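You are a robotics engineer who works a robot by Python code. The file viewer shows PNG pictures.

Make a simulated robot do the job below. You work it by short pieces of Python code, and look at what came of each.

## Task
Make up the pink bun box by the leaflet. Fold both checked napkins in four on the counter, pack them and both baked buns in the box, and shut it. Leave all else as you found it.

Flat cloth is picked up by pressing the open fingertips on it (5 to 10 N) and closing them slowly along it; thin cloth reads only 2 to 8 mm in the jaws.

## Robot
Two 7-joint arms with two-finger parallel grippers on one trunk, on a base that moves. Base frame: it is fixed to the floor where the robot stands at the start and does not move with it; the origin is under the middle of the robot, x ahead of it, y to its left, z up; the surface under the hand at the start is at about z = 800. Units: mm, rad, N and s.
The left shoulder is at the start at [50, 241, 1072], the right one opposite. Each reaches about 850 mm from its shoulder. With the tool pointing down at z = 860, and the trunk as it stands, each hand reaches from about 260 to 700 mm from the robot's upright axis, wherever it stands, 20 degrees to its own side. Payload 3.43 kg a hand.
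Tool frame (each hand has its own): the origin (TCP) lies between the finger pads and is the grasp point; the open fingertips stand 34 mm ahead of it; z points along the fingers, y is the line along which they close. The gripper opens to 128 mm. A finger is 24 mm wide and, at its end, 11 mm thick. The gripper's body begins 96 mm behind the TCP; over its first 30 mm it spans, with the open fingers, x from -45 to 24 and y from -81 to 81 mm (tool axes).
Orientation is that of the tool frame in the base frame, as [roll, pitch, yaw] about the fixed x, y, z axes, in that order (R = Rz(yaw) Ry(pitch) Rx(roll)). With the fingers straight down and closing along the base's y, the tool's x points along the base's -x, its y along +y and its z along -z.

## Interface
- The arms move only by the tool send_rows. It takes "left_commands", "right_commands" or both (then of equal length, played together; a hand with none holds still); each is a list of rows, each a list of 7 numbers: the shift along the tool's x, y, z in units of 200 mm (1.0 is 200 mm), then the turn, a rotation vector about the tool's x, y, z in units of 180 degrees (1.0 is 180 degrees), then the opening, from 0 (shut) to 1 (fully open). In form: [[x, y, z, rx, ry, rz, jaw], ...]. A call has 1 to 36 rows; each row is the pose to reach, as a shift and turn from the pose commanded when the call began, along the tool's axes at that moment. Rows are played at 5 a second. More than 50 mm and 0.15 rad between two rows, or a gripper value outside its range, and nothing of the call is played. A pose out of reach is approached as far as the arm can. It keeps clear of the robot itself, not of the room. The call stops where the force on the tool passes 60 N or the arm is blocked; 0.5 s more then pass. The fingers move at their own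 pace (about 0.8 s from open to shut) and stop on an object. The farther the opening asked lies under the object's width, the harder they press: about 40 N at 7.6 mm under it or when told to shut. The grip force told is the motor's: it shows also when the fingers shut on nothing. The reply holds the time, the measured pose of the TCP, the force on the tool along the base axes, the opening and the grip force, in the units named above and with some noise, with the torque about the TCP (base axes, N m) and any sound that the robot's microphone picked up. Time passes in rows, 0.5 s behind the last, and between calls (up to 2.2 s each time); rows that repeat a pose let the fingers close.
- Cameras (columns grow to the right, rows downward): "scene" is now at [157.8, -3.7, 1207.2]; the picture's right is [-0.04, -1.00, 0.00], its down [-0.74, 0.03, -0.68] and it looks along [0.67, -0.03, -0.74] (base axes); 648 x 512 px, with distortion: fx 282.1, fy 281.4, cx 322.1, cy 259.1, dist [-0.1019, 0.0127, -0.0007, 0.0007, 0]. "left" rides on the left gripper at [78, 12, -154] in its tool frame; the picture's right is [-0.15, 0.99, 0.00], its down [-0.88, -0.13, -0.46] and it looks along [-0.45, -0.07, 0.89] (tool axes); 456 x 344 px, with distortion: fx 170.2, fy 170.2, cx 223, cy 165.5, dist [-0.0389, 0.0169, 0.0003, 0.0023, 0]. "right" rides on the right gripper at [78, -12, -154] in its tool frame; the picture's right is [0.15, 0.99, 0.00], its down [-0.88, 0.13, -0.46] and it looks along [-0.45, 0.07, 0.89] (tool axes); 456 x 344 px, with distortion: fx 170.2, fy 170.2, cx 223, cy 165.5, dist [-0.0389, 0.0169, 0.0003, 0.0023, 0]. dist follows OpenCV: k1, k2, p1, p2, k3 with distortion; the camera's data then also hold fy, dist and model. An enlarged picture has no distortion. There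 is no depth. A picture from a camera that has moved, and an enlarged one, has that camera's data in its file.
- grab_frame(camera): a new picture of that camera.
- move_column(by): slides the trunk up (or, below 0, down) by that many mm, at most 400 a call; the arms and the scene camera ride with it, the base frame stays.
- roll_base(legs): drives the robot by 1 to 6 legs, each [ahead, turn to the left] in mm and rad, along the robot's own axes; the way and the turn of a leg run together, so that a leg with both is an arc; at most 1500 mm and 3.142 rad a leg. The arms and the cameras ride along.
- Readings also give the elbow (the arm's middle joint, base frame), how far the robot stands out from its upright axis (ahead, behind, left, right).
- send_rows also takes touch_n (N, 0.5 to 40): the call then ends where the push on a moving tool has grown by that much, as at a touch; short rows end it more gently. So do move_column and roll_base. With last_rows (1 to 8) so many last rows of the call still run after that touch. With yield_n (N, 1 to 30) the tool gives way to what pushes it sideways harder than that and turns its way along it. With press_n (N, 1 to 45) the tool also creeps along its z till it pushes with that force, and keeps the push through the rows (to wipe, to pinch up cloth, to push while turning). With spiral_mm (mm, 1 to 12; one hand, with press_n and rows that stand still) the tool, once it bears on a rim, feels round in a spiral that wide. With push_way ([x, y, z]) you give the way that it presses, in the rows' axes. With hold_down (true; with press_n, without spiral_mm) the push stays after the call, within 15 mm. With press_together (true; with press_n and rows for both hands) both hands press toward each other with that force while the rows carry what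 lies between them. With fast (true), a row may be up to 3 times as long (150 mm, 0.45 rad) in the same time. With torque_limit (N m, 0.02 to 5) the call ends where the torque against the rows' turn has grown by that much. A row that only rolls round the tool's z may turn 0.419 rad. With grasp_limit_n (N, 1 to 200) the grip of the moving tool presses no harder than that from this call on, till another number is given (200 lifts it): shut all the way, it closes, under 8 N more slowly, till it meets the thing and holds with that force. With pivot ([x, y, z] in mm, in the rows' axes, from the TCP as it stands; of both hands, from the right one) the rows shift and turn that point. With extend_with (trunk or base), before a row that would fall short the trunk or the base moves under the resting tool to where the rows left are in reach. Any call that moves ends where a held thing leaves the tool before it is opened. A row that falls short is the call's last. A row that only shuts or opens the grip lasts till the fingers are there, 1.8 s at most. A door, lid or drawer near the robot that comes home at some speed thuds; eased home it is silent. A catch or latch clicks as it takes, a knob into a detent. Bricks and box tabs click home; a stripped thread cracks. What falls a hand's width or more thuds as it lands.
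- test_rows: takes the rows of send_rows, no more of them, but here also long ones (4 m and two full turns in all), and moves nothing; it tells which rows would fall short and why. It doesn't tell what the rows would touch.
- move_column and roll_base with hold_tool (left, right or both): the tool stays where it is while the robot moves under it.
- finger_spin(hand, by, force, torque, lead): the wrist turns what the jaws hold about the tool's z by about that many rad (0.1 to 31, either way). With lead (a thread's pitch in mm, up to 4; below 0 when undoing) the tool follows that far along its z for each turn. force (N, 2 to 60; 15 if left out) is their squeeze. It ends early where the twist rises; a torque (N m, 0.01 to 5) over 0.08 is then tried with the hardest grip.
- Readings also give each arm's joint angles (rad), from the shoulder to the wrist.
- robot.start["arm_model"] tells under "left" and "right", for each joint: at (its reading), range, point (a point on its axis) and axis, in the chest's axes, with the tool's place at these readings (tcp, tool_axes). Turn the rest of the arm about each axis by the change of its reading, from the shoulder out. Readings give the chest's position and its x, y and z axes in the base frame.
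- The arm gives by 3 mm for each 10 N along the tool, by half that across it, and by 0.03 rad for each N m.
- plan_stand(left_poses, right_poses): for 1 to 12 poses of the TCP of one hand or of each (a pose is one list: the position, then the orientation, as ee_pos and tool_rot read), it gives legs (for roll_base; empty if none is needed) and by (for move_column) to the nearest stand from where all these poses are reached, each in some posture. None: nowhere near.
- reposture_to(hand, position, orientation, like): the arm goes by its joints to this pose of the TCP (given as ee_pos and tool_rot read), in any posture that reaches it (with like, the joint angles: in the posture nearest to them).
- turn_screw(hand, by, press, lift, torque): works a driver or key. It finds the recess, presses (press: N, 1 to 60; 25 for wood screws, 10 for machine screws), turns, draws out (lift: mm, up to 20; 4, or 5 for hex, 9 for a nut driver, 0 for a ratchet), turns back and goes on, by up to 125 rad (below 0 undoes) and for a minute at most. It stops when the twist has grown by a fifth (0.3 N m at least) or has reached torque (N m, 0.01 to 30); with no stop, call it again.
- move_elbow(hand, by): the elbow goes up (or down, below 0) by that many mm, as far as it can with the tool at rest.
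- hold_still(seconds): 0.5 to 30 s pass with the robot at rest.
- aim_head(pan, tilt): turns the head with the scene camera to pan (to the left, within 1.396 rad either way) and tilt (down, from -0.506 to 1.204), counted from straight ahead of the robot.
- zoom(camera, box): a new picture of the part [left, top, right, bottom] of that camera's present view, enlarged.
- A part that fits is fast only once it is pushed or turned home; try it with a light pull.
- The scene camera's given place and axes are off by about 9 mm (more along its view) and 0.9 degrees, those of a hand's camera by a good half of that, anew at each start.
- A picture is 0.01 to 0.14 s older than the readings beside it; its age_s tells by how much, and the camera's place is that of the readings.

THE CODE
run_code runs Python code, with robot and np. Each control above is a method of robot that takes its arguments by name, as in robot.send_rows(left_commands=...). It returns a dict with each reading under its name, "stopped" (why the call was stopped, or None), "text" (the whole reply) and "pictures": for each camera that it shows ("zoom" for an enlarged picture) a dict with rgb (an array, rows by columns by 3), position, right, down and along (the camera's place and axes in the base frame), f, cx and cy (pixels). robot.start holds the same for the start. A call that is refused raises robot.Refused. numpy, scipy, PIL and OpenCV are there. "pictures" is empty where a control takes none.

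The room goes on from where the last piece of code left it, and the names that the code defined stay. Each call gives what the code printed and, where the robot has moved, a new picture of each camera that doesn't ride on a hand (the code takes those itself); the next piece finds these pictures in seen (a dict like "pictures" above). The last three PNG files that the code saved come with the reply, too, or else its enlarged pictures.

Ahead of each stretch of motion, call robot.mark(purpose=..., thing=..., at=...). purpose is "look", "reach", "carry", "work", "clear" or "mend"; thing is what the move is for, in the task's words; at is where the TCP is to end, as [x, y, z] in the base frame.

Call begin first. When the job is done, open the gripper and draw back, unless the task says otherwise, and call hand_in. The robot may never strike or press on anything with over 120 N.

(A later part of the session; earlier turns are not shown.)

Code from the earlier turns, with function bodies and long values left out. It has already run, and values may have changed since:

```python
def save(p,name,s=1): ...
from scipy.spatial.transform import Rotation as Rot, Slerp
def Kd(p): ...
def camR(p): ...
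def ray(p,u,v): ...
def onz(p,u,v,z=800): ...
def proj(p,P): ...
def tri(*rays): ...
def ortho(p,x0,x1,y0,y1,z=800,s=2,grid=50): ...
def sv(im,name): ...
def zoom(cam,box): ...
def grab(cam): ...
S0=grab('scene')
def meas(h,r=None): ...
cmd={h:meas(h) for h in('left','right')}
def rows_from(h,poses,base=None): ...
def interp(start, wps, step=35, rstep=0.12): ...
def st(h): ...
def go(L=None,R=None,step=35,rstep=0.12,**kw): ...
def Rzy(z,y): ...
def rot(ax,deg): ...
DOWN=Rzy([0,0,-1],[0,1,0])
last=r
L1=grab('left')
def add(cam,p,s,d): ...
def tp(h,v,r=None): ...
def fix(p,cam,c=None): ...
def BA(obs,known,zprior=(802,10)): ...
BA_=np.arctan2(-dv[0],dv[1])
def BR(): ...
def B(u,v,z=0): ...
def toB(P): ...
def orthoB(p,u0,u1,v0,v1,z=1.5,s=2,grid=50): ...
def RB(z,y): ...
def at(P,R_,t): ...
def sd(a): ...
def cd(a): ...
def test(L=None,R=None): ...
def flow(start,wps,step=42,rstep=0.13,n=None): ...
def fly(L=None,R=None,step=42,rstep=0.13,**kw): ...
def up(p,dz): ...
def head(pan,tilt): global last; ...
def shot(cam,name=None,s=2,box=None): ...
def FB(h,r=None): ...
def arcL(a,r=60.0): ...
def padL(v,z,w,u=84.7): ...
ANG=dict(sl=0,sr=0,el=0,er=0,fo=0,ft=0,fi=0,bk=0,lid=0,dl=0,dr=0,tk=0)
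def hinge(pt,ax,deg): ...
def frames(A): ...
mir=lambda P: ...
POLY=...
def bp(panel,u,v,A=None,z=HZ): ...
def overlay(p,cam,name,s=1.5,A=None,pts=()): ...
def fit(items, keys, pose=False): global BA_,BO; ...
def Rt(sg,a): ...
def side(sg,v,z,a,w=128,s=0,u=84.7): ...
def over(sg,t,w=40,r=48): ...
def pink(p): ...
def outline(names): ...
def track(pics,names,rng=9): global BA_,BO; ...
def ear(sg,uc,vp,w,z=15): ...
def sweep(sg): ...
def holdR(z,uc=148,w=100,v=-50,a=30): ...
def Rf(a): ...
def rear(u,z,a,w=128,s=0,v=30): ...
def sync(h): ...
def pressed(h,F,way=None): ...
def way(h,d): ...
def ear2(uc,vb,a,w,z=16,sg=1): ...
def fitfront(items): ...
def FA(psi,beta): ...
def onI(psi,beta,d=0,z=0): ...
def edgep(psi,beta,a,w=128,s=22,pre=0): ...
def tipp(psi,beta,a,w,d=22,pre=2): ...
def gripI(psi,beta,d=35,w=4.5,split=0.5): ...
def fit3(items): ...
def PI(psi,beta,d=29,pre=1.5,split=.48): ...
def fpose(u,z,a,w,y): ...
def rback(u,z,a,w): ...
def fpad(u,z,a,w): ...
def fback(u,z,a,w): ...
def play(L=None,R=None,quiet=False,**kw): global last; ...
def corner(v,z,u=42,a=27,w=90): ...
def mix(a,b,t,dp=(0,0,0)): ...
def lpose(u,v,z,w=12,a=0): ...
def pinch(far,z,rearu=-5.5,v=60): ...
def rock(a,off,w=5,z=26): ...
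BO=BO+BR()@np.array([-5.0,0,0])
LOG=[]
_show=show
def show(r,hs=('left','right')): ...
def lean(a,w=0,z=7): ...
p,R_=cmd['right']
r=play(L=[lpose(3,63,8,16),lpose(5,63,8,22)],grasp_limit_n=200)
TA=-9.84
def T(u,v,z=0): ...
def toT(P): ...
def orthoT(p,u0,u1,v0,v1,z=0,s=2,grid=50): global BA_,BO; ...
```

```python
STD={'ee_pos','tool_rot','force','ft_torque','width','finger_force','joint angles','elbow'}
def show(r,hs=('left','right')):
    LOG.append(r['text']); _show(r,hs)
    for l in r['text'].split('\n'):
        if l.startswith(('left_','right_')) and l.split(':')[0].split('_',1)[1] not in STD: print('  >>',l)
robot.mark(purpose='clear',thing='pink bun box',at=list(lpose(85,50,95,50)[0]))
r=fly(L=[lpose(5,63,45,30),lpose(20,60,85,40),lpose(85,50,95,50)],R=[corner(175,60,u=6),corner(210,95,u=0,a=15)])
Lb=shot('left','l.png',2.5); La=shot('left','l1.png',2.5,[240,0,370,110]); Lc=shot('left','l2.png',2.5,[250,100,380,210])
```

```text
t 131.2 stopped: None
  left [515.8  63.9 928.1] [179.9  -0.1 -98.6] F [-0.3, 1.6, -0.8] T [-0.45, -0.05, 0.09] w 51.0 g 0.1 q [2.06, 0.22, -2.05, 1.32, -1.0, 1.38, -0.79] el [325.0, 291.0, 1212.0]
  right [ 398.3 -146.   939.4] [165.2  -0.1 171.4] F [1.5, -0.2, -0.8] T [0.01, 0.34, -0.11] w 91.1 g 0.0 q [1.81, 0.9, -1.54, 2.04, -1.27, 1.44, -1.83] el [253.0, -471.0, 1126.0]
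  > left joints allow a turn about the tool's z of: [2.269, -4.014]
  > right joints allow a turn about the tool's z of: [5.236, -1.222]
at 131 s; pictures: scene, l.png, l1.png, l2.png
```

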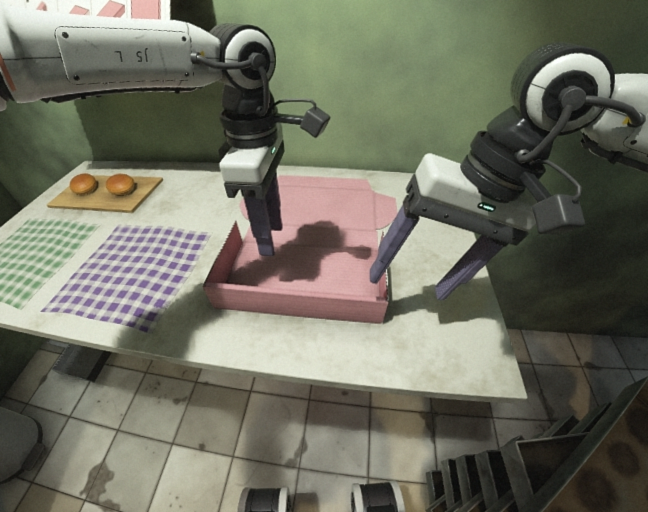

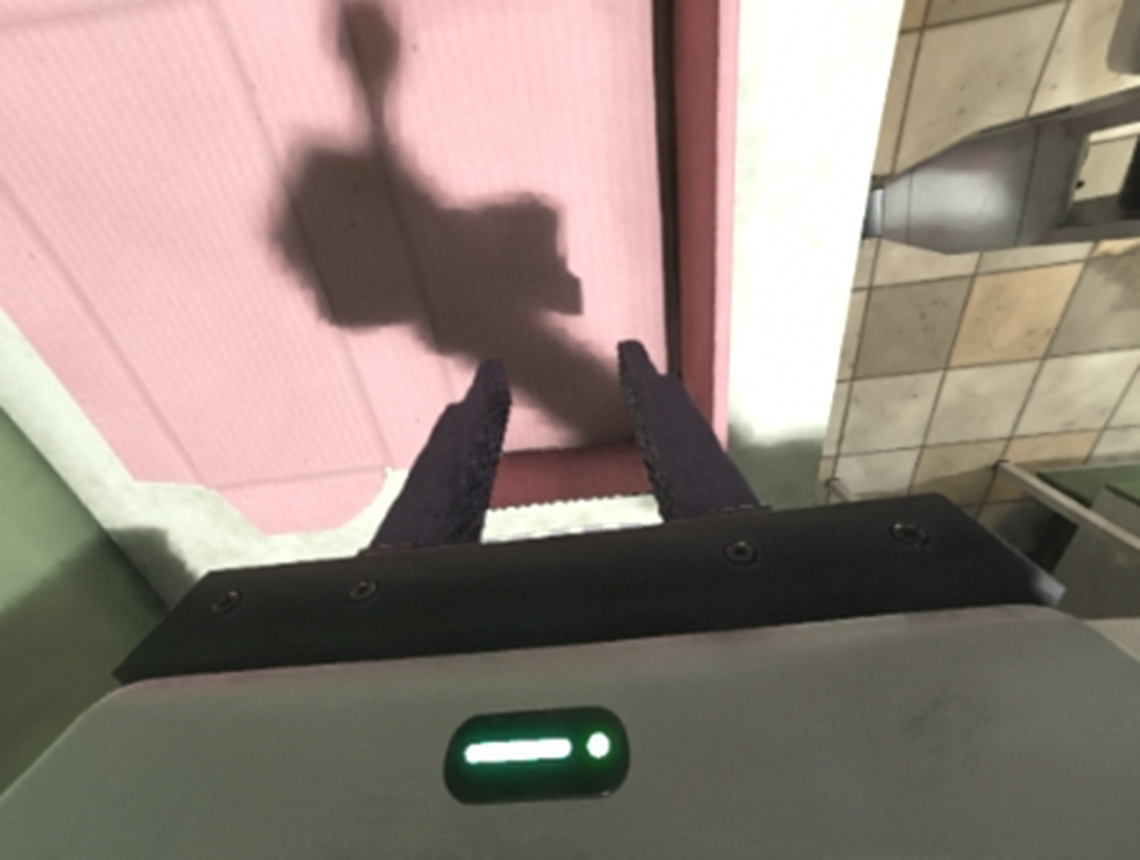

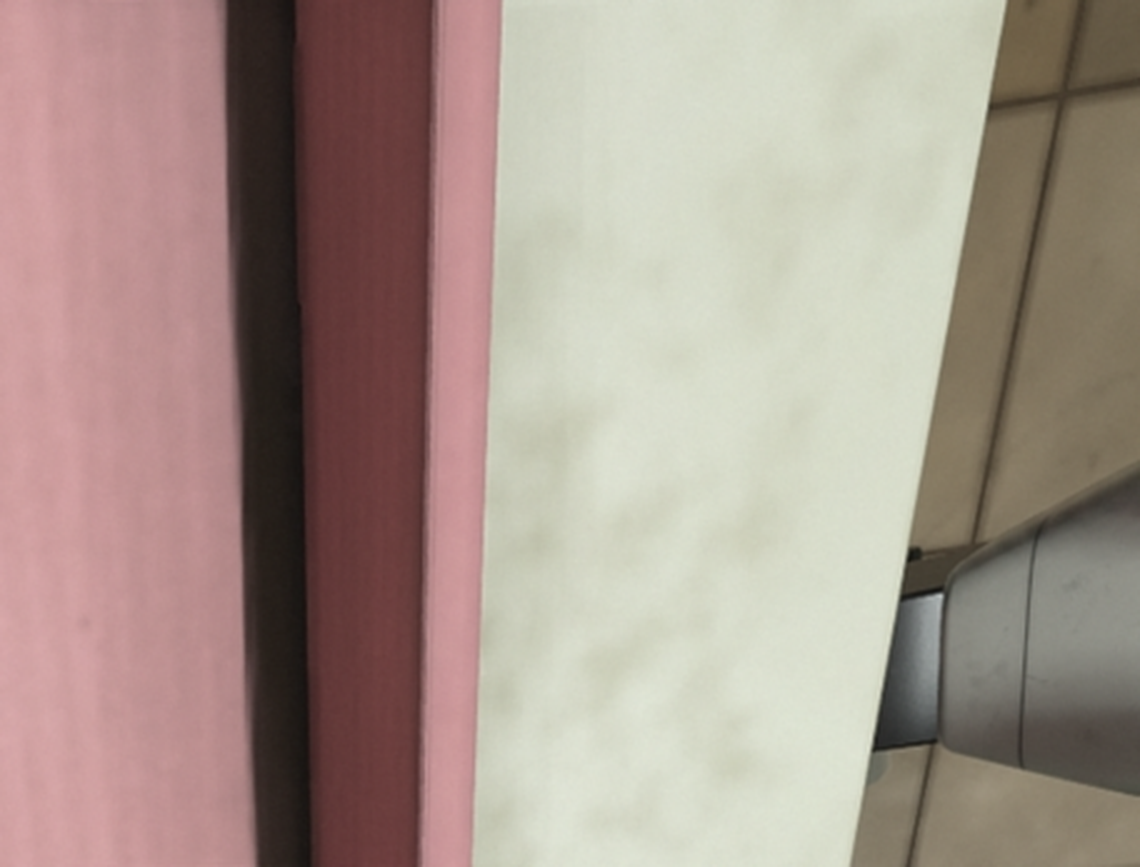

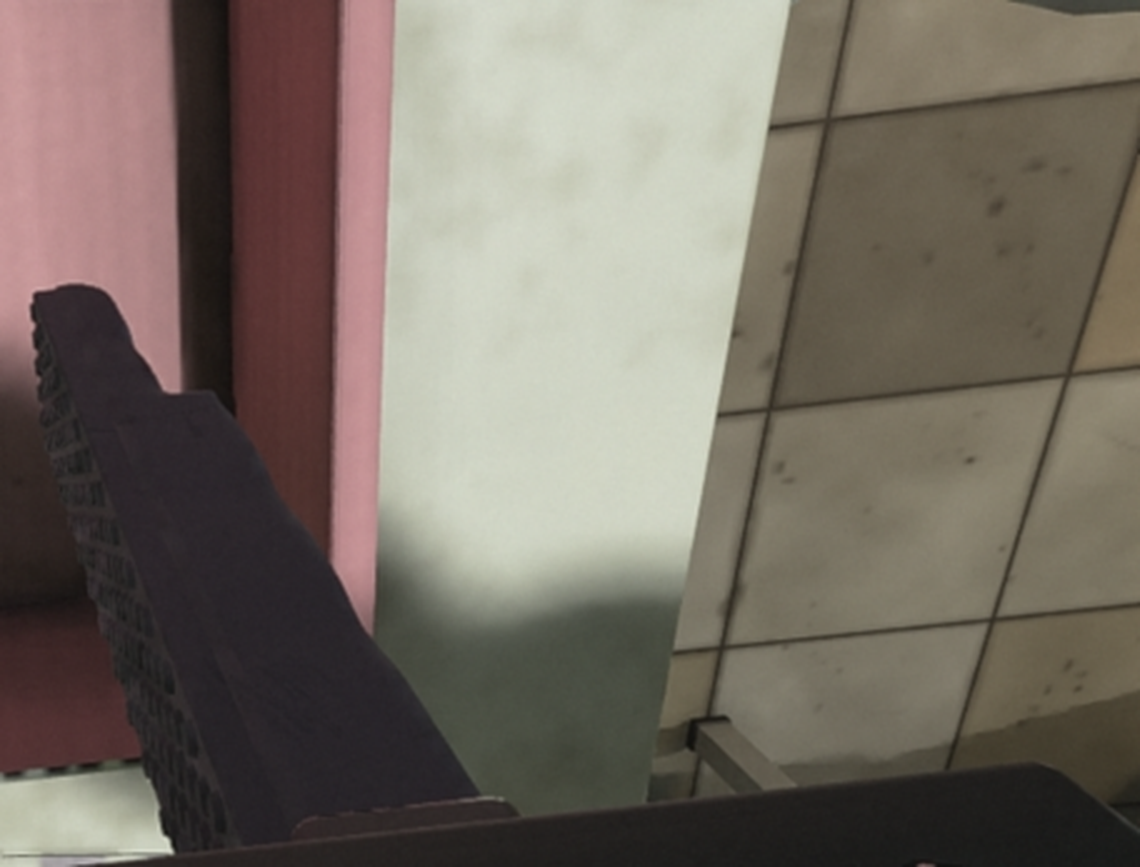

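```python
import inspect
ANG.update(fo=90,ft=90,fi=90,sr=90,sl=90)
S=shot('scene','s.png',2)
Lp=shot('left','l1.png',2)
print(ANG)
print({k:v for k,v in POLY.items()})
```

```text
{'sl': 90, 'sr': 90, 'el': 90, 'er': 90, 'fo': 90, 'ft': 90, 'fi': 90, 'bk': 0, 'lid': 0, 'dl': 0, 'dr': 0, 'tk': 0}
{'base': [(-2, 146.5), (170, 146.5), (170, -146.5), (-2, -146.5)], 'sl': [(0.5, 146.5), (0.5, 209.3), (167, 209.3), (167, 146.5)], 'el': [(0.5, 150), (-58.3, 150), (-58.3, 197.7), (-38.5, 208), (0.5, 208)], 'fo': [(-2, 147.5), (-64.5, 147.5), (-64.5, -147.5), (-2, -147.5)], 'ft': [(-64.5, 144), (-72, 144), (-72, -144), (-64.5, -144)], 'fi': [(-72, 144), (-132.7, 141), (-132.7, 99), (-136, 97), (-136, 65), (-132.7, 63), (-132.7, -63), (-136, -65), (-136, -97), (-132.7, -99), (-132.7, -141), (-72, -144)], 'bk': [(170, 146), (233, 146), (233, -146), (170, -146)], 'lid': [(233, 141.5), (396, 141.5), (396, -141.5), (233, -141.5)], 'dl': [(240, 141.5), (244, 157), (256, 172), (275, 186), (299, 197), (369, 197), (390, 141.5)], 'tk': [(396, 137), (451.5, 126), (451.5, -126), (396, -137)], 'sr': [(0.5, -146.5), (0.5, -209.3), (167, -209.3), (167, -146.5)], 'er': [(0.5, -150), (-58.3, -150), (-58.3, -197.7), (-38.5, -208), (0.5, -208)], 'dr': [(240, -141.5), (244, -157), (256, -172), (275, -186), (299, -197), (369, -197), (390, -141.5)]}
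at 131 s; pictures: s.png, l1.png
```

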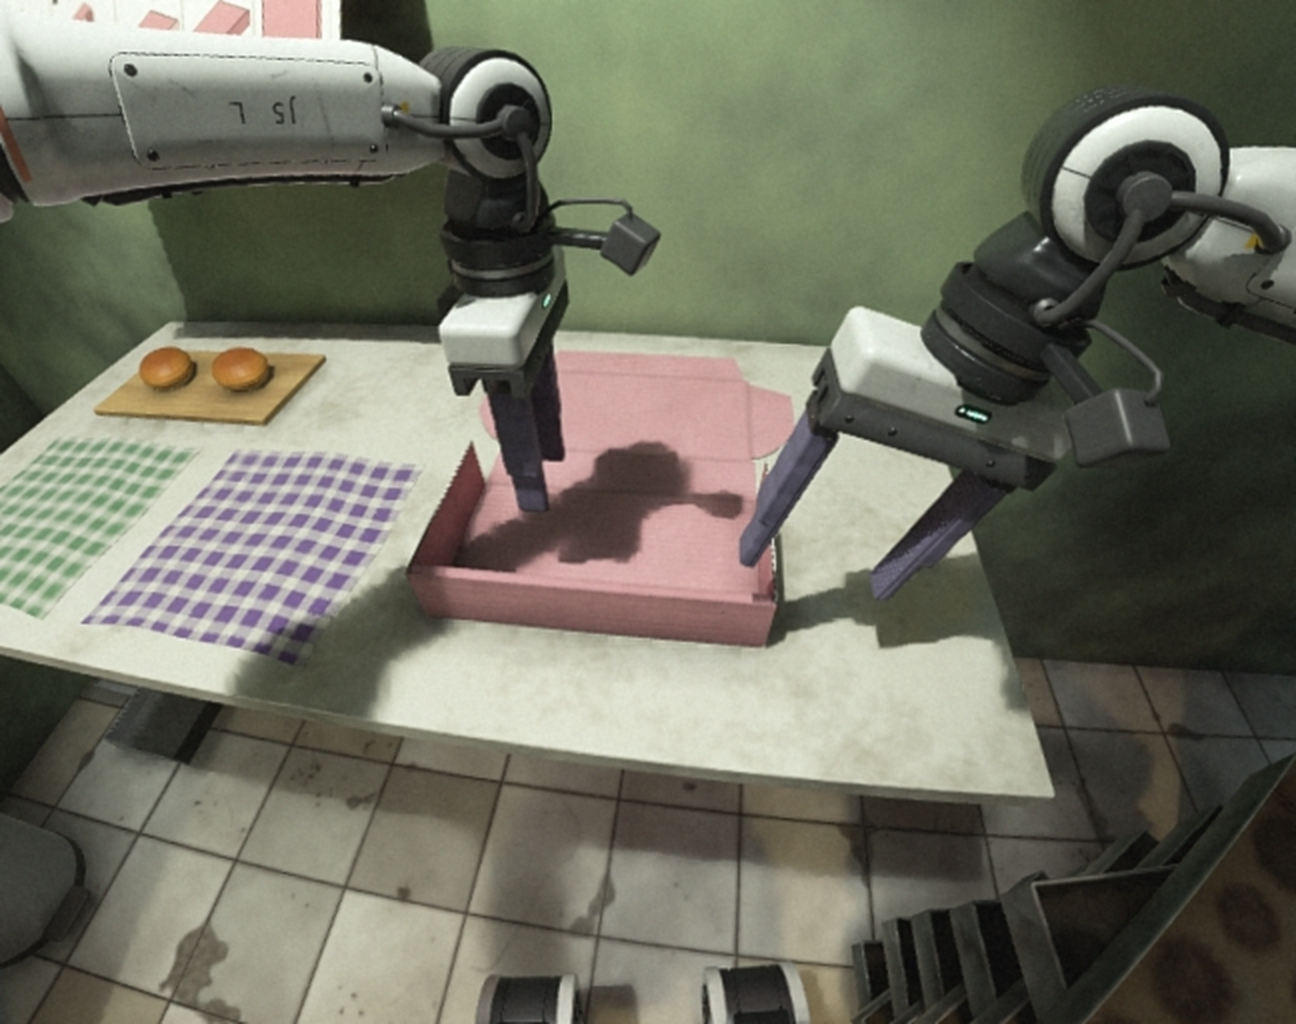

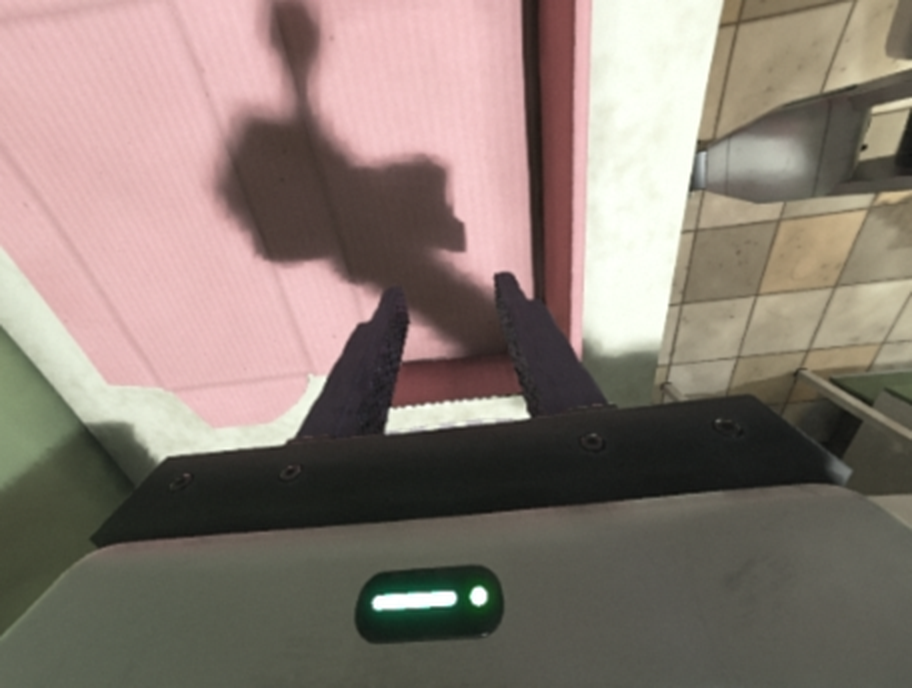

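```python
print(STD)
Lf=fix(Lp,'left')
for v in (81,-81,0):
    print(v, proj(Lf,B(7,v,2.3)))
import re
for i,t in enumerate(LOG):
    for l in t.split('\n'):
        if re.search('sound|click|heard|thud',l,re.I): print(i,l)
print(len(LOG))
```

```text
{'force', 'joint angles', 'width', 'ft_torque', 'elbow', 'tool_rot', 'ee_pos', 'finger_force'}
81 [[272.6 139.7]]
-81 [[269.8  20.3]]
0 [[271.4  88.1]]
5
at 131 s; pictures: none, as the robot has not moved
```

```python
from PIL import Image
def bright(p,g=0.5,s=2):
    a=(p['rgb']/255.)**g*255
    return Image.fromarray(a.astype('uint8')).resize((a.shape[1]*s,a.shape[0]*s),Image.LANCZOS)
a=zoom('left',[235,110,311,167]); b=zoom('left',[232,0,308,57])
bright(a,0.45).save('l1.png'); bright(b,0.45).save('l2.png')
```

```text
at 131 s; pictures: l1.png, l2.png
```

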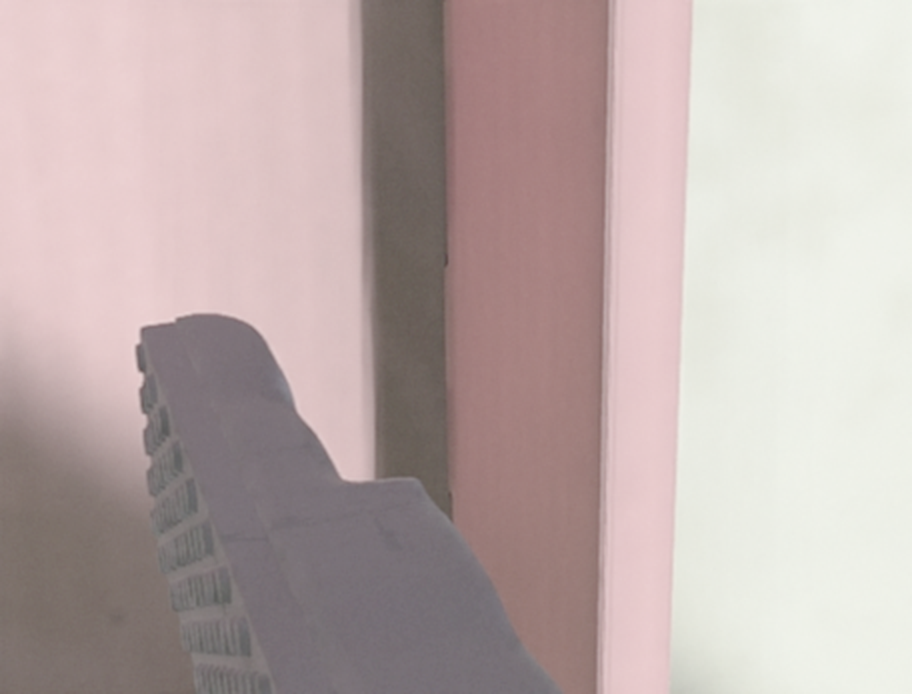

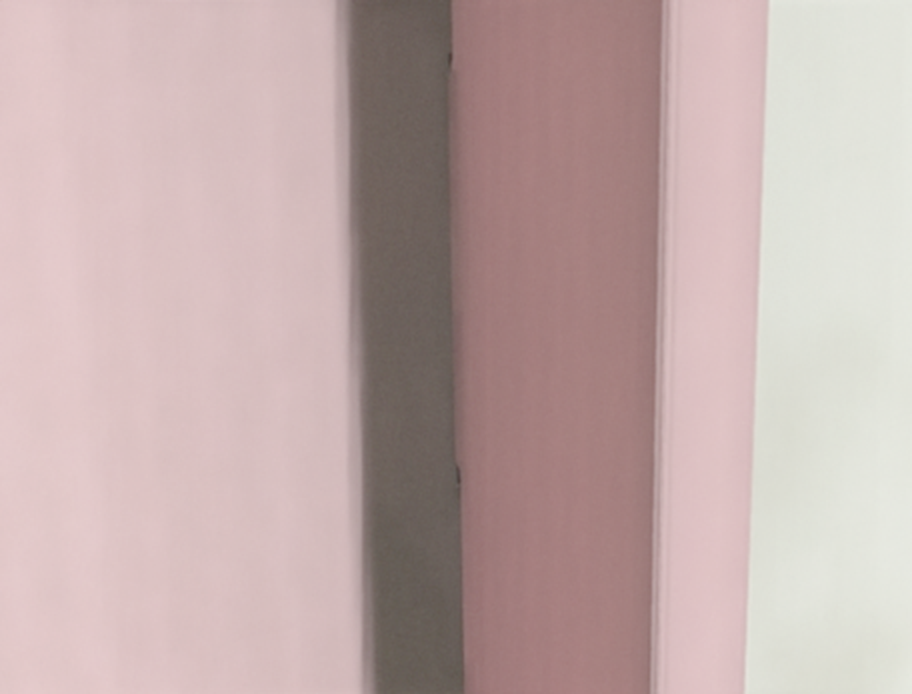

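```python
print(robot.start['text'][-900:])
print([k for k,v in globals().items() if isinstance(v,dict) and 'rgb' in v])
Sf=fix(S,'scene')
im=orthoT(Sf,250,950,250,1000,0,1.4,50); im.save('o1.png') if hasattr(im,'save') else Image.fromarray(im).save('o1.png')
im=orthoT(Sf,-300,700,-700,1300,-800,0.6,100); im.save('o2.png') if hasattr(im,'save') else Image.fromarray(im).save('o2.png')
a=zoom('left',[300,0,456,200]); bright(a,0.8).save('l1.png')
```

```text
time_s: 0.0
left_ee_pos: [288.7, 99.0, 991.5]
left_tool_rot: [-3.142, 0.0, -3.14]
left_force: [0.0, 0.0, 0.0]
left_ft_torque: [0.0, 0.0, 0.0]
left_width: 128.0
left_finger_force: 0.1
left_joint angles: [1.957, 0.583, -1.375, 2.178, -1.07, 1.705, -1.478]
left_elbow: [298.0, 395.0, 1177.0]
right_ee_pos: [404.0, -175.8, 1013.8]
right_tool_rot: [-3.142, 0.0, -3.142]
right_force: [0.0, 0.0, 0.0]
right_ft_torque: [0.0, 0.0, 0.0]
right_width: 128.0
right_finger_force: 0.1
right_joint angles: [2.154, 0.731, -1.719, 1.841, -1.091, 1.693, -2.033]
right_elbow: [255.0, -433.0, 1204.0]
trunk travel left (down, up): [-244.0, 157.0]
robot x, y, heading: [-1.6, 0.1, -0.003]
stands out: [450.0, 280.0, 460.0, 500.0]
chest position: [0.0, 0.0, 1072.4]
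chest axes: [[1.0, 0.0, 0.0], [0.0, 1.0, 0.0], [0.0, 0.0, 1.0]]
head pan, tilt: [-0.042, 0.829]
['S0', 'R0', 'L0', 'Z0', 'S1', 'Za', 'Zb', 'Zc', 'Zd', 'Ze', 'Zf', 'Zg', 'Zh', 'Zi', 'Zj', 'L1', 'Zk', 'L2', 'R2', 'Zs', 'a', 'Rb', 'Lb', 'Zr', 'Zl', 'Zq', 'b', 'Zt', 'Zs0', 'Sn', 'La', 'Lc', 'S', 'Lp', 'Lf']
at 131 s; pictures: o1.png, o2.png, l1.png
```

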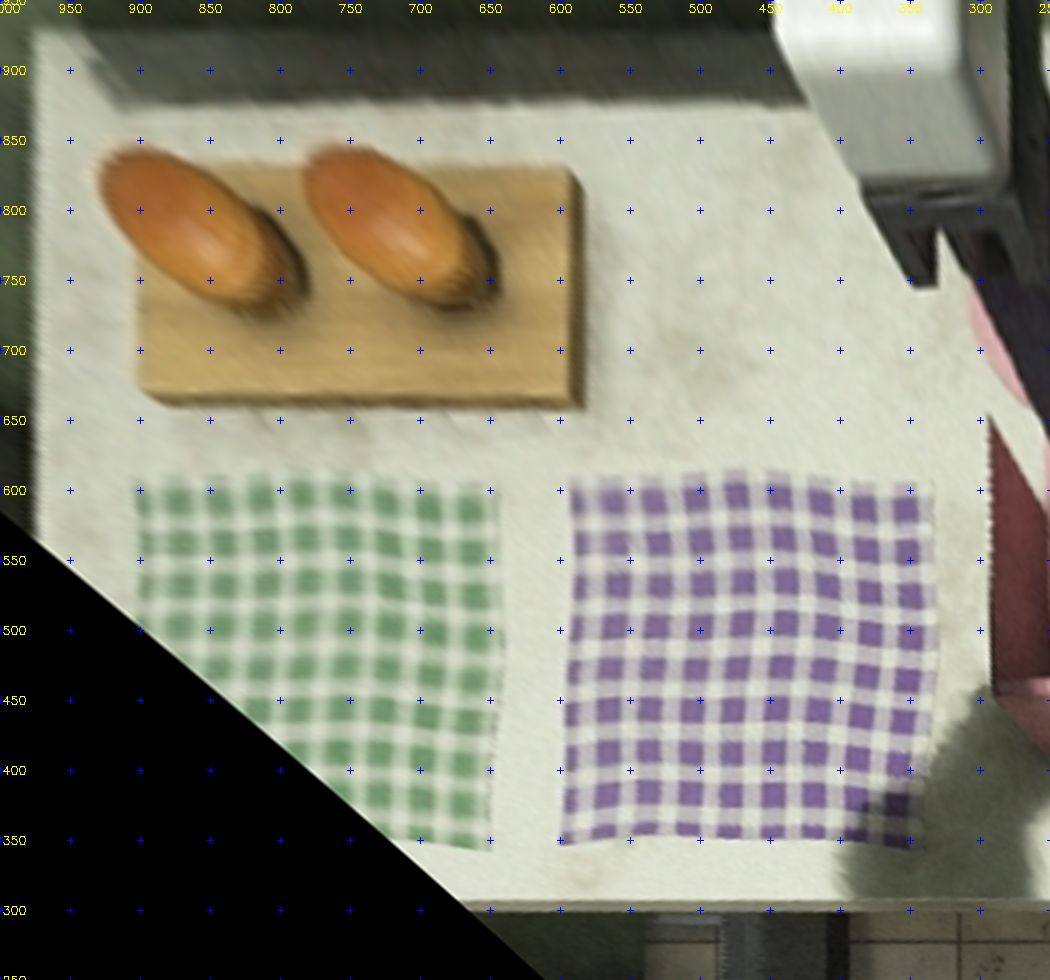

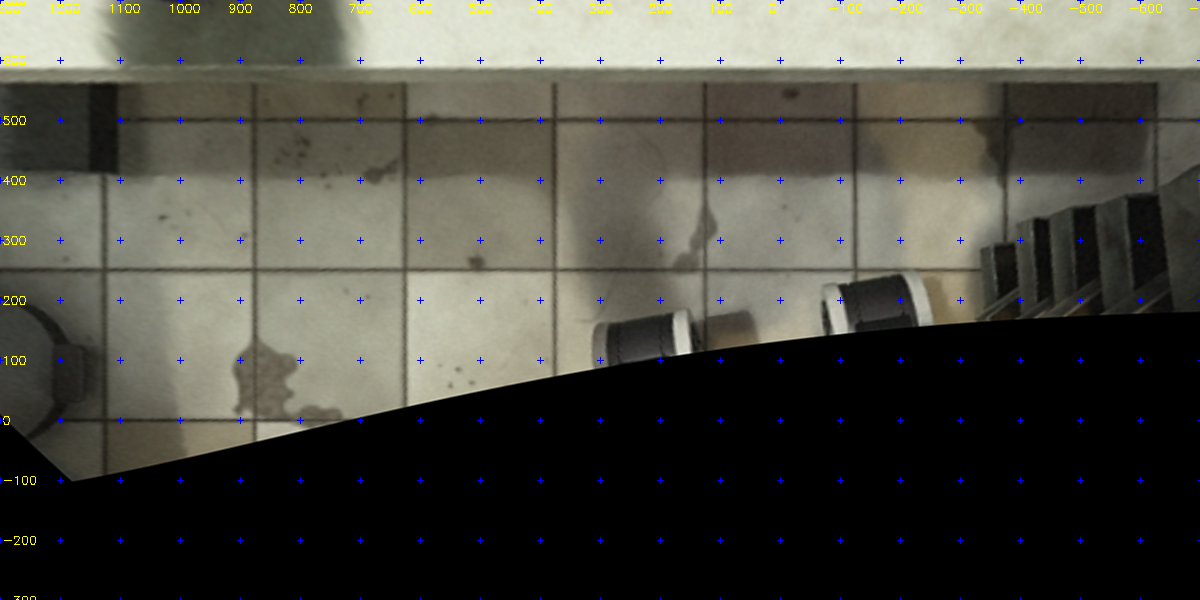

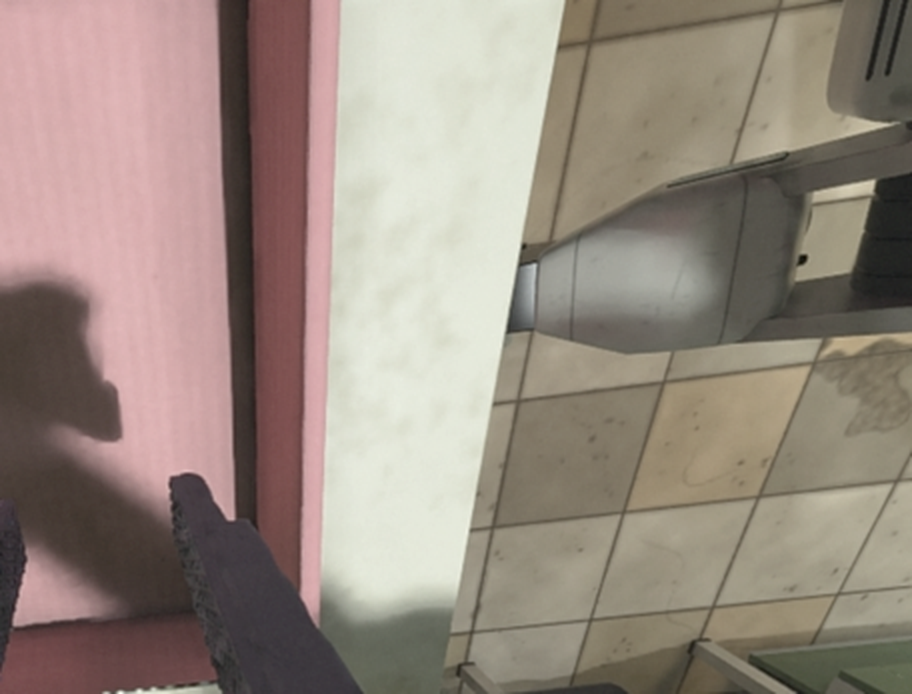

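```python
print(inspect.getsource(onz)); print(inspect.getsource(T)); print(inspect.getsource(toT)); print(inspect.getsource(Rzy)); print(DOWN)
af=fix(a,'left')
for px in [(440,100),(440,150),(428,120),(320,175),(370,90),(265,148),(420,55)]:
    print(px,[np.round(onz(af,px,z)).tolist() for z in (100,300,500)])
def RT(z=(0,0,-1),y=(0,1,0)):
    Q=rot('z',TA) if False else Rot.from_euler('z',TA,degrees=True).as_matrix()
    return Rzy(Q@np.array(z,float),Q@np.array(y,float))
def pose6(p,R_): return list(map(float,p))+list(map(float,Rot.from_matrix(R_).as_euler('xyz')))
Lq=[pose6(T(u,v,34),RT()) for u,v in[(600,585),(350,585),(600,890),(350,890)]]
Rq=[pose6(T(u,v,34),RT()) for u,v in[(600,345),(350,345),(600,650),(350,650)]]
print(robot.plan_stand(left_poses=Lq,right_poses=Rq))
```

```text
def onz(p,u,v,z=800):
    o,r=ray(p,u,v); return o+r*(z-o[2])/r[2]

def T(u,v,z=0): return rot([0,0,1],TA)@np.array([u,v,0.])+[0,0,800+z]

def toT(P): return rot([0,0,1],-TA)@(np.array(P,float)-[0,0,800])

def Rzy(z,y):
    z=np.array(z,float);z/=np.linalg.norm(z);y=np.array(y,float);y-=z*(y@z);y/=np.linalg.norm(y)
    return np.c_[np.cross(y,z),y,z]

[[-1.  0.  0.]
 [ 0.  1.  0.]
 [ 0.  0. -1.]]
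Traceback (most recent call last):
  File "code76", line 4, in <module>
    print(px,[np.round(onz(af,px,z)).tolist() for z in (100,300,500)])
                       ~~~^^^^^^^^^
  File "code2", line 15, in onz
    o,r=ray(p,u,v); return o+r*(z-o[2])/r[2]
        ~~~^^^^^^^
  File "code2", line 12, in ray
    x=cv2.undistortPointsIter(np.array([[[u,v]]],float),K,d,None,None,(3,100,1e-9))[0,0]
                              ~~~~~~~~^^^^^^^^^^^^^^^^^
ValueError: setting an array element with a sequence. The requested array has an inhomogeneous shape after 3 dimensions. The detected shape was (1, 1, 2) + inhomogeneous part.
at 131 s; pictures: none, as the robot has not moved
```

```python
for px in [(440,100),(440,150),(428,120),(320,175),(370,90),(265,148),(420,55)]:
    print(px,[np.round(onz(af,*px,z)).tolist() for z in (100,300,500)])
QT=rot([0,0,1],TA)
def RT(z=(0,0,-1),y=(0,1,0)): return Rzy(QT@np.array(z,float),QT@np.array(y,float))
def pose6(p,R_): return list(map(float,p))+list(map(float,Rot.from_matrix(R_).as_euler('xyz')))
Lq=[pose6(T(u,v,34),RT()) for u,v in[(600,585),(350,585),(600,890),(350,890)]]
Rq=[pose6(T(u,v,34),RT()) for u,v in[(600,345),(350,345),(600,650),(350,650)]]
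print(robot.plan_stand(left_poses=Lq,right_poses=Rq))
print(robot.start['arm_model'])
```

```text
(440, 100) [[-600.0, 233.0, 100.0], [-376.0, 184.0, 300.0], [-152.0, 135.0, 500.0]]
(440, 150) [[-639.0, 379.0, 100.0], [-407.0, 300.0, 300.0], [-175.0, 221.0, 500.0]]
(428, 120) [[-582.0, 279.0, 100.0], [-362.0, 220.0, 300.0], [-141.0, 162.0, 500.0]]
(320, 175) [[-301.0, 349.0, 100.0], [-138.0, 276.0, 300.0], [25.0, 204.0, 500.0]]
(370, 90) [[-407.0, 148.0, 100.0], [-223.0, 117.0, 300.0], [-38.0, 85.0, 500.0]]
(265, 148) [[-133.0, 216.0, 100.0], [-4.0, 171.0, 300.0], [124.0, 125.0, 500.0]]
(420, 55) [[-519.0, 102.0, 100.0], [-312.0, 79.0, 300.0], [-104.0, 57.0, 500.0]]
{'stopped': None, 'text': 'legs: None\nby: None', 'legs': None, 'by': None, 'pictures': {}}
{'left': {'at': [1.95686, 0.58311, -1.37567, 2.17869, -1.06901, 1.70571, -1.47794], 'range': [[-1.15192, 2.96706], [-0.40143, 2.56563], [-2.56563, 2.56563], [0.03491, 2.51327], [-2.86234, 2.86234], [-2.00713, 2.00713], [-3.00197, 3.00197]], 'point': [[50.0, 176.7, 0.0], [50.0, 241.1, 0.0], [121.9, 292.4, 29.2], [298.3, 395.5, 105.1], [307.1, 300.4, 127.6], [288.6, 99.1, 155.1], [288.6, 99.1, 100.1]], 'axis': [[0.0, -1.0, 0.0], [-0.3766, 0.0, 0.9264], [-0.7733, -0.5506, -0.3143], [0.4683, -0.1619, -0.8686], [0.0909, 0.9867, -0.1349], [0.9958, -0.0917, 0.0003], [-0.0002, 0.0004, 1.0]], 'slides': [False, False, False, False, False, False, False], 'tcp': [288.7, 99.0, -80.9], 'tool_axes': [[-1.0, -0.001, -0.0002], [-0.001, 1.0, -0.0004], [0.0002, -0.0004, -1.0]]}, 'right': {'at': [2.15356, 0.73059, -1.7195, 1.8408, -1.09031, 1.69227, -2.03383], 'range': [[-1.15192, 2.96706], [-0.40143, 2.56563], [-2.56563, 2.56563], [0.03491, 2.51327], [-2.86234, 2.86234], [-2.00713, 2.00713], [-3.00197, 3.00197]], 'point': [[50.0, -176.8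, 0.0], [50.0, -241.2, 0.0], [107.8, -303.2, 38.1], [255.4, -433.3, 131.8], [313.4, -357.0, 152.7], [403.9, -175.8, 177.5], [403.9, -175.8, 122.5]], 'axis': [[0.0, -1.0, 0.0], [0.5503, 0.0, -0.835], [0.6219, -0.6673, 0.4099], [-0.4617, 0.1103, 0.8801], [0.4438, 0.8879, 0.1215], [-0.8945, 0.4471, 0.0], [0.0002, 0.0003, -1.0]], 'slides': [False, False, False, False, False, False, False], 'tcp': [404.0, -175.8, -58.5], 'tool_axes': [[-1.0, 0.0004, -0.0002], [0.0004, 1.0, 0.0003], [0.0002, 0.0003, -1.0]]}}
at 131 s; pictures: scene
```

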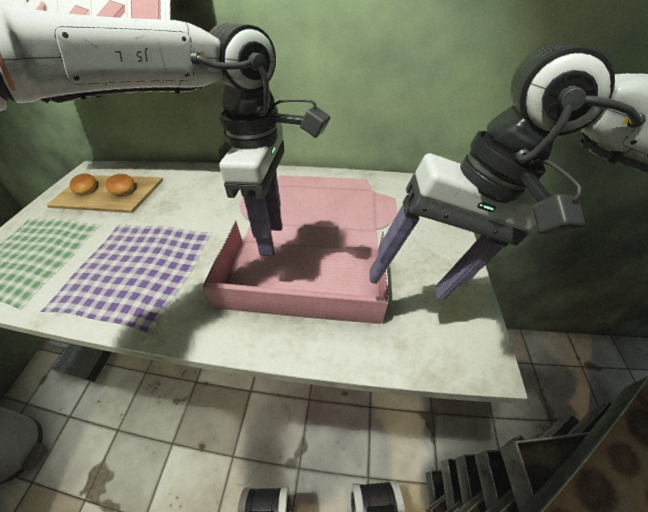

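```python
def t1(h,p,R_,pre=None):
    rows=([pre] if pre else [])+[(np.array(p,float),R_,60)]
    r=robot.test_rows(**{h+'_commands':rows_from(h,rows)})
    return r['text'].replace('\n',' | ')[:330]
for p in [(570,-25),(540,-25),(320,-25),(290,-25),(570,280),(320,280),(290,280)]:
    print('L',p,t1('left',(*p,834),DOWN,pre=(np.array([400,200,930.]),DOWN,60)))
for p in [(570,30),(540,30),(320,30),(290,30),(570,-275),(320,-275),(290,-275)]:
    print('R',p,t1('right',(*p,834),DOWN))
print(robot.plan_stand(left_poses=Lq[:2],right_poses=Rq[:2])['text'])
print(robot.plan_stand(left_poses=Lq[2:],right_poses=Rq[2:])['text'])
```

```text
L (570, -25) every row is in reach
L (540, -25) every row is in reach
L (320, -25) every row is in reach
L (290, -25) every row is in reach
L (570, 280) every row is in reach
L (320, 280) every row is in reach
L (290, 280) every row is in reach
R (570, 30) right hand would fall short: row 1 (row 1: the arm would meet the other arm; short by 118.0 mm and 0.14 rad; no clear posture reaches the last pose from here; it does with the base 200.0 mm ahead and 0.0 to the left; it does with the tool turned by [0.262, 0.0, 0.0] rad about the base axes; with extend_with the robot looks for a
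R (540, 30) right hand would fall short: row 1 (row 1: the arm would meet the other arm; short by 106.0 mm and 0.122 rad; no clear posture reaches the last pose from here; it does with the base 100.0 mm ahead and 0.0 to the left and the trunk moved by -150.0; it does with the tool turned by [0.262, 0.0, 0.0] rad about the base axes; with ex
R (320, 30) every row is in reach
R (290, 30) every row is in reach
R (570, -275) every row is in reach
R (320, -275) every row is in reach
R (290, -275) every row is in reach
legs: [[0.0, 1.107], [335.4, 0.0], [0.0, -1.107]]
by: 0.0
legs: [[0.0, 1.279], [783.0, 0.0], [0.0, -1.541]]
by: 100.0
at 131 s; pictures: scene
```

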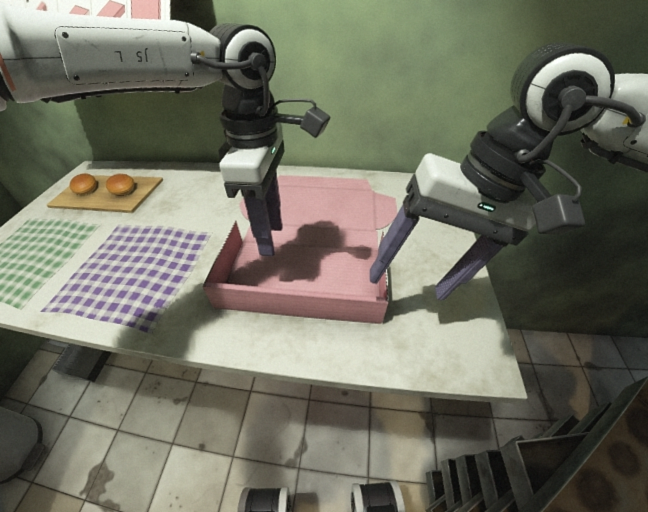

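```python
from scipy.optimize import fsolve
def rpose():
    x,y,h=last['robot x, y, heading']; return np.array([x,y]),h
def arc_end(p,h,legs):
    p=np.array(p,float)
    for d,t in legs:
        if abs(t)<1e-6: p=p+d*np.array([np.cos(h),np.sin(h)])
        else: p=p+d/t*np.array([np.sin(h+t)-np.sin(h),np.cos(h)-np.cos(h+t)])
        h+=t
    return p,h
p0,h0=rpose(); goal=T(45,615)[:2]; hg=np.radians(TA)
def mk(x): return [[70*x[0],x[0]],[x[1],0.0],[20*abs(hg-h0-x[0]),hg-h0-x[0]]]
x=fsolve(lambda x:arc_end(p0,h0,mk(x))[0]-goal,[1.45,500]); legs=[[float(a),float(b)] for a,b in mk(x)]; print(legs)
sync('left');sync('right')
robot.mark(purpose='clear',thing='pink bun box',at=[350,260,975])
fly(L=[((350,260,975),DOWN,56)],R=[((350,-260,975),DOWN,56)])
robot.mark(purpose='reach',thing='checked napkins',at=list(map(float,T(395,875,175))))
last=robot.roll_base(legs=legs); show(last); sync('left');sync('right')
p,h=rpose(); print(toT([*p,800]),np.degrees(h)-TA)
```

```text
[[102.37133820671036, 1.4624476886672908], [521.6882080039074, 0.0], [32.623761741270656, -1.631188087063533]]
t 134.2 stopped: None
  left [350.  260.1 975.7] [ 179.9    0.2 -179.8] F [1.2, 1.3, -0.7] T [-0.16, 0.04, 0.08] w 57.0 g 0.1 q [2.3, 1.07, -1.92, 2.13, -1.13, 1.65, -2.12] el [177.0, 505.0, 1179.0]
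  right [ 349.6 -260.4  974.7] [179.7   0.1 179.7] F [1.6, 2.1, 0.7] T [-0.45, 0.41, -0.18] w 57.0 g 0.1 q [1.95, 1.1, -1.51, 2.14, -1.21, 1.8, -2.06] el [196.0, -509.0, 1134.0]
  > left joints allow a turn about the tool's z of: [0.873, -5.236]
  > right joints allow a turn about the tool's z of: [5.061, -0.873]
t 144.8 stopped: None
  left [533.3 799.6 975.6] [179.9   0.  170.8] F [-0.8, 1.3, -0.6] T [-0.29, -0.21, 0.02] w 57.0 g 0.0 q [2.32, 1.06, -1.95, 2.13, -1.12, 1.64, -2.13] el [400.0, 1067.0, 1183.0]
  right [450.8 287.  974.5] [179.7   0.  170.7] F [1.7, 0.9, -0.5] T [-0.17, 0.27, -0.14] w 57.0 g 0.0 q [1.95, 1.1, -1.51, 2.13, -1.21, 1.8, -2.05] el [261.0, 65.0, 1133.0]
[ 42.2 617.2   0. ] 0.7299710574199096
at 145 s; pictures: scene
```

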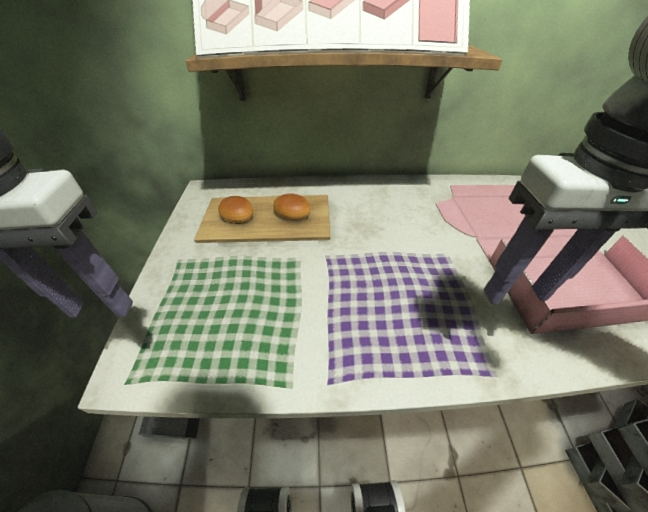

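```python
def svim(im,name): (im if hasattr(im,'save') else Image.fromarray(im)).save(name)
S2=grab('scene'); 
Zp=zoom('scene',[305,235,505,393]); Zg_=zoom('scene',[115,240,315,398])
svim(orthoT(fix(Zp,'scene'),320,640,300,630,1,3,50),'o1.png')
svim(orthoT(fix(Zg_,'scene'),320,640,610,940,1,3,50),'o2.png')
save(Zp,'z.png',2)
```

```text
at 145 s; pictures: o1.png, o2.png, z.png
```

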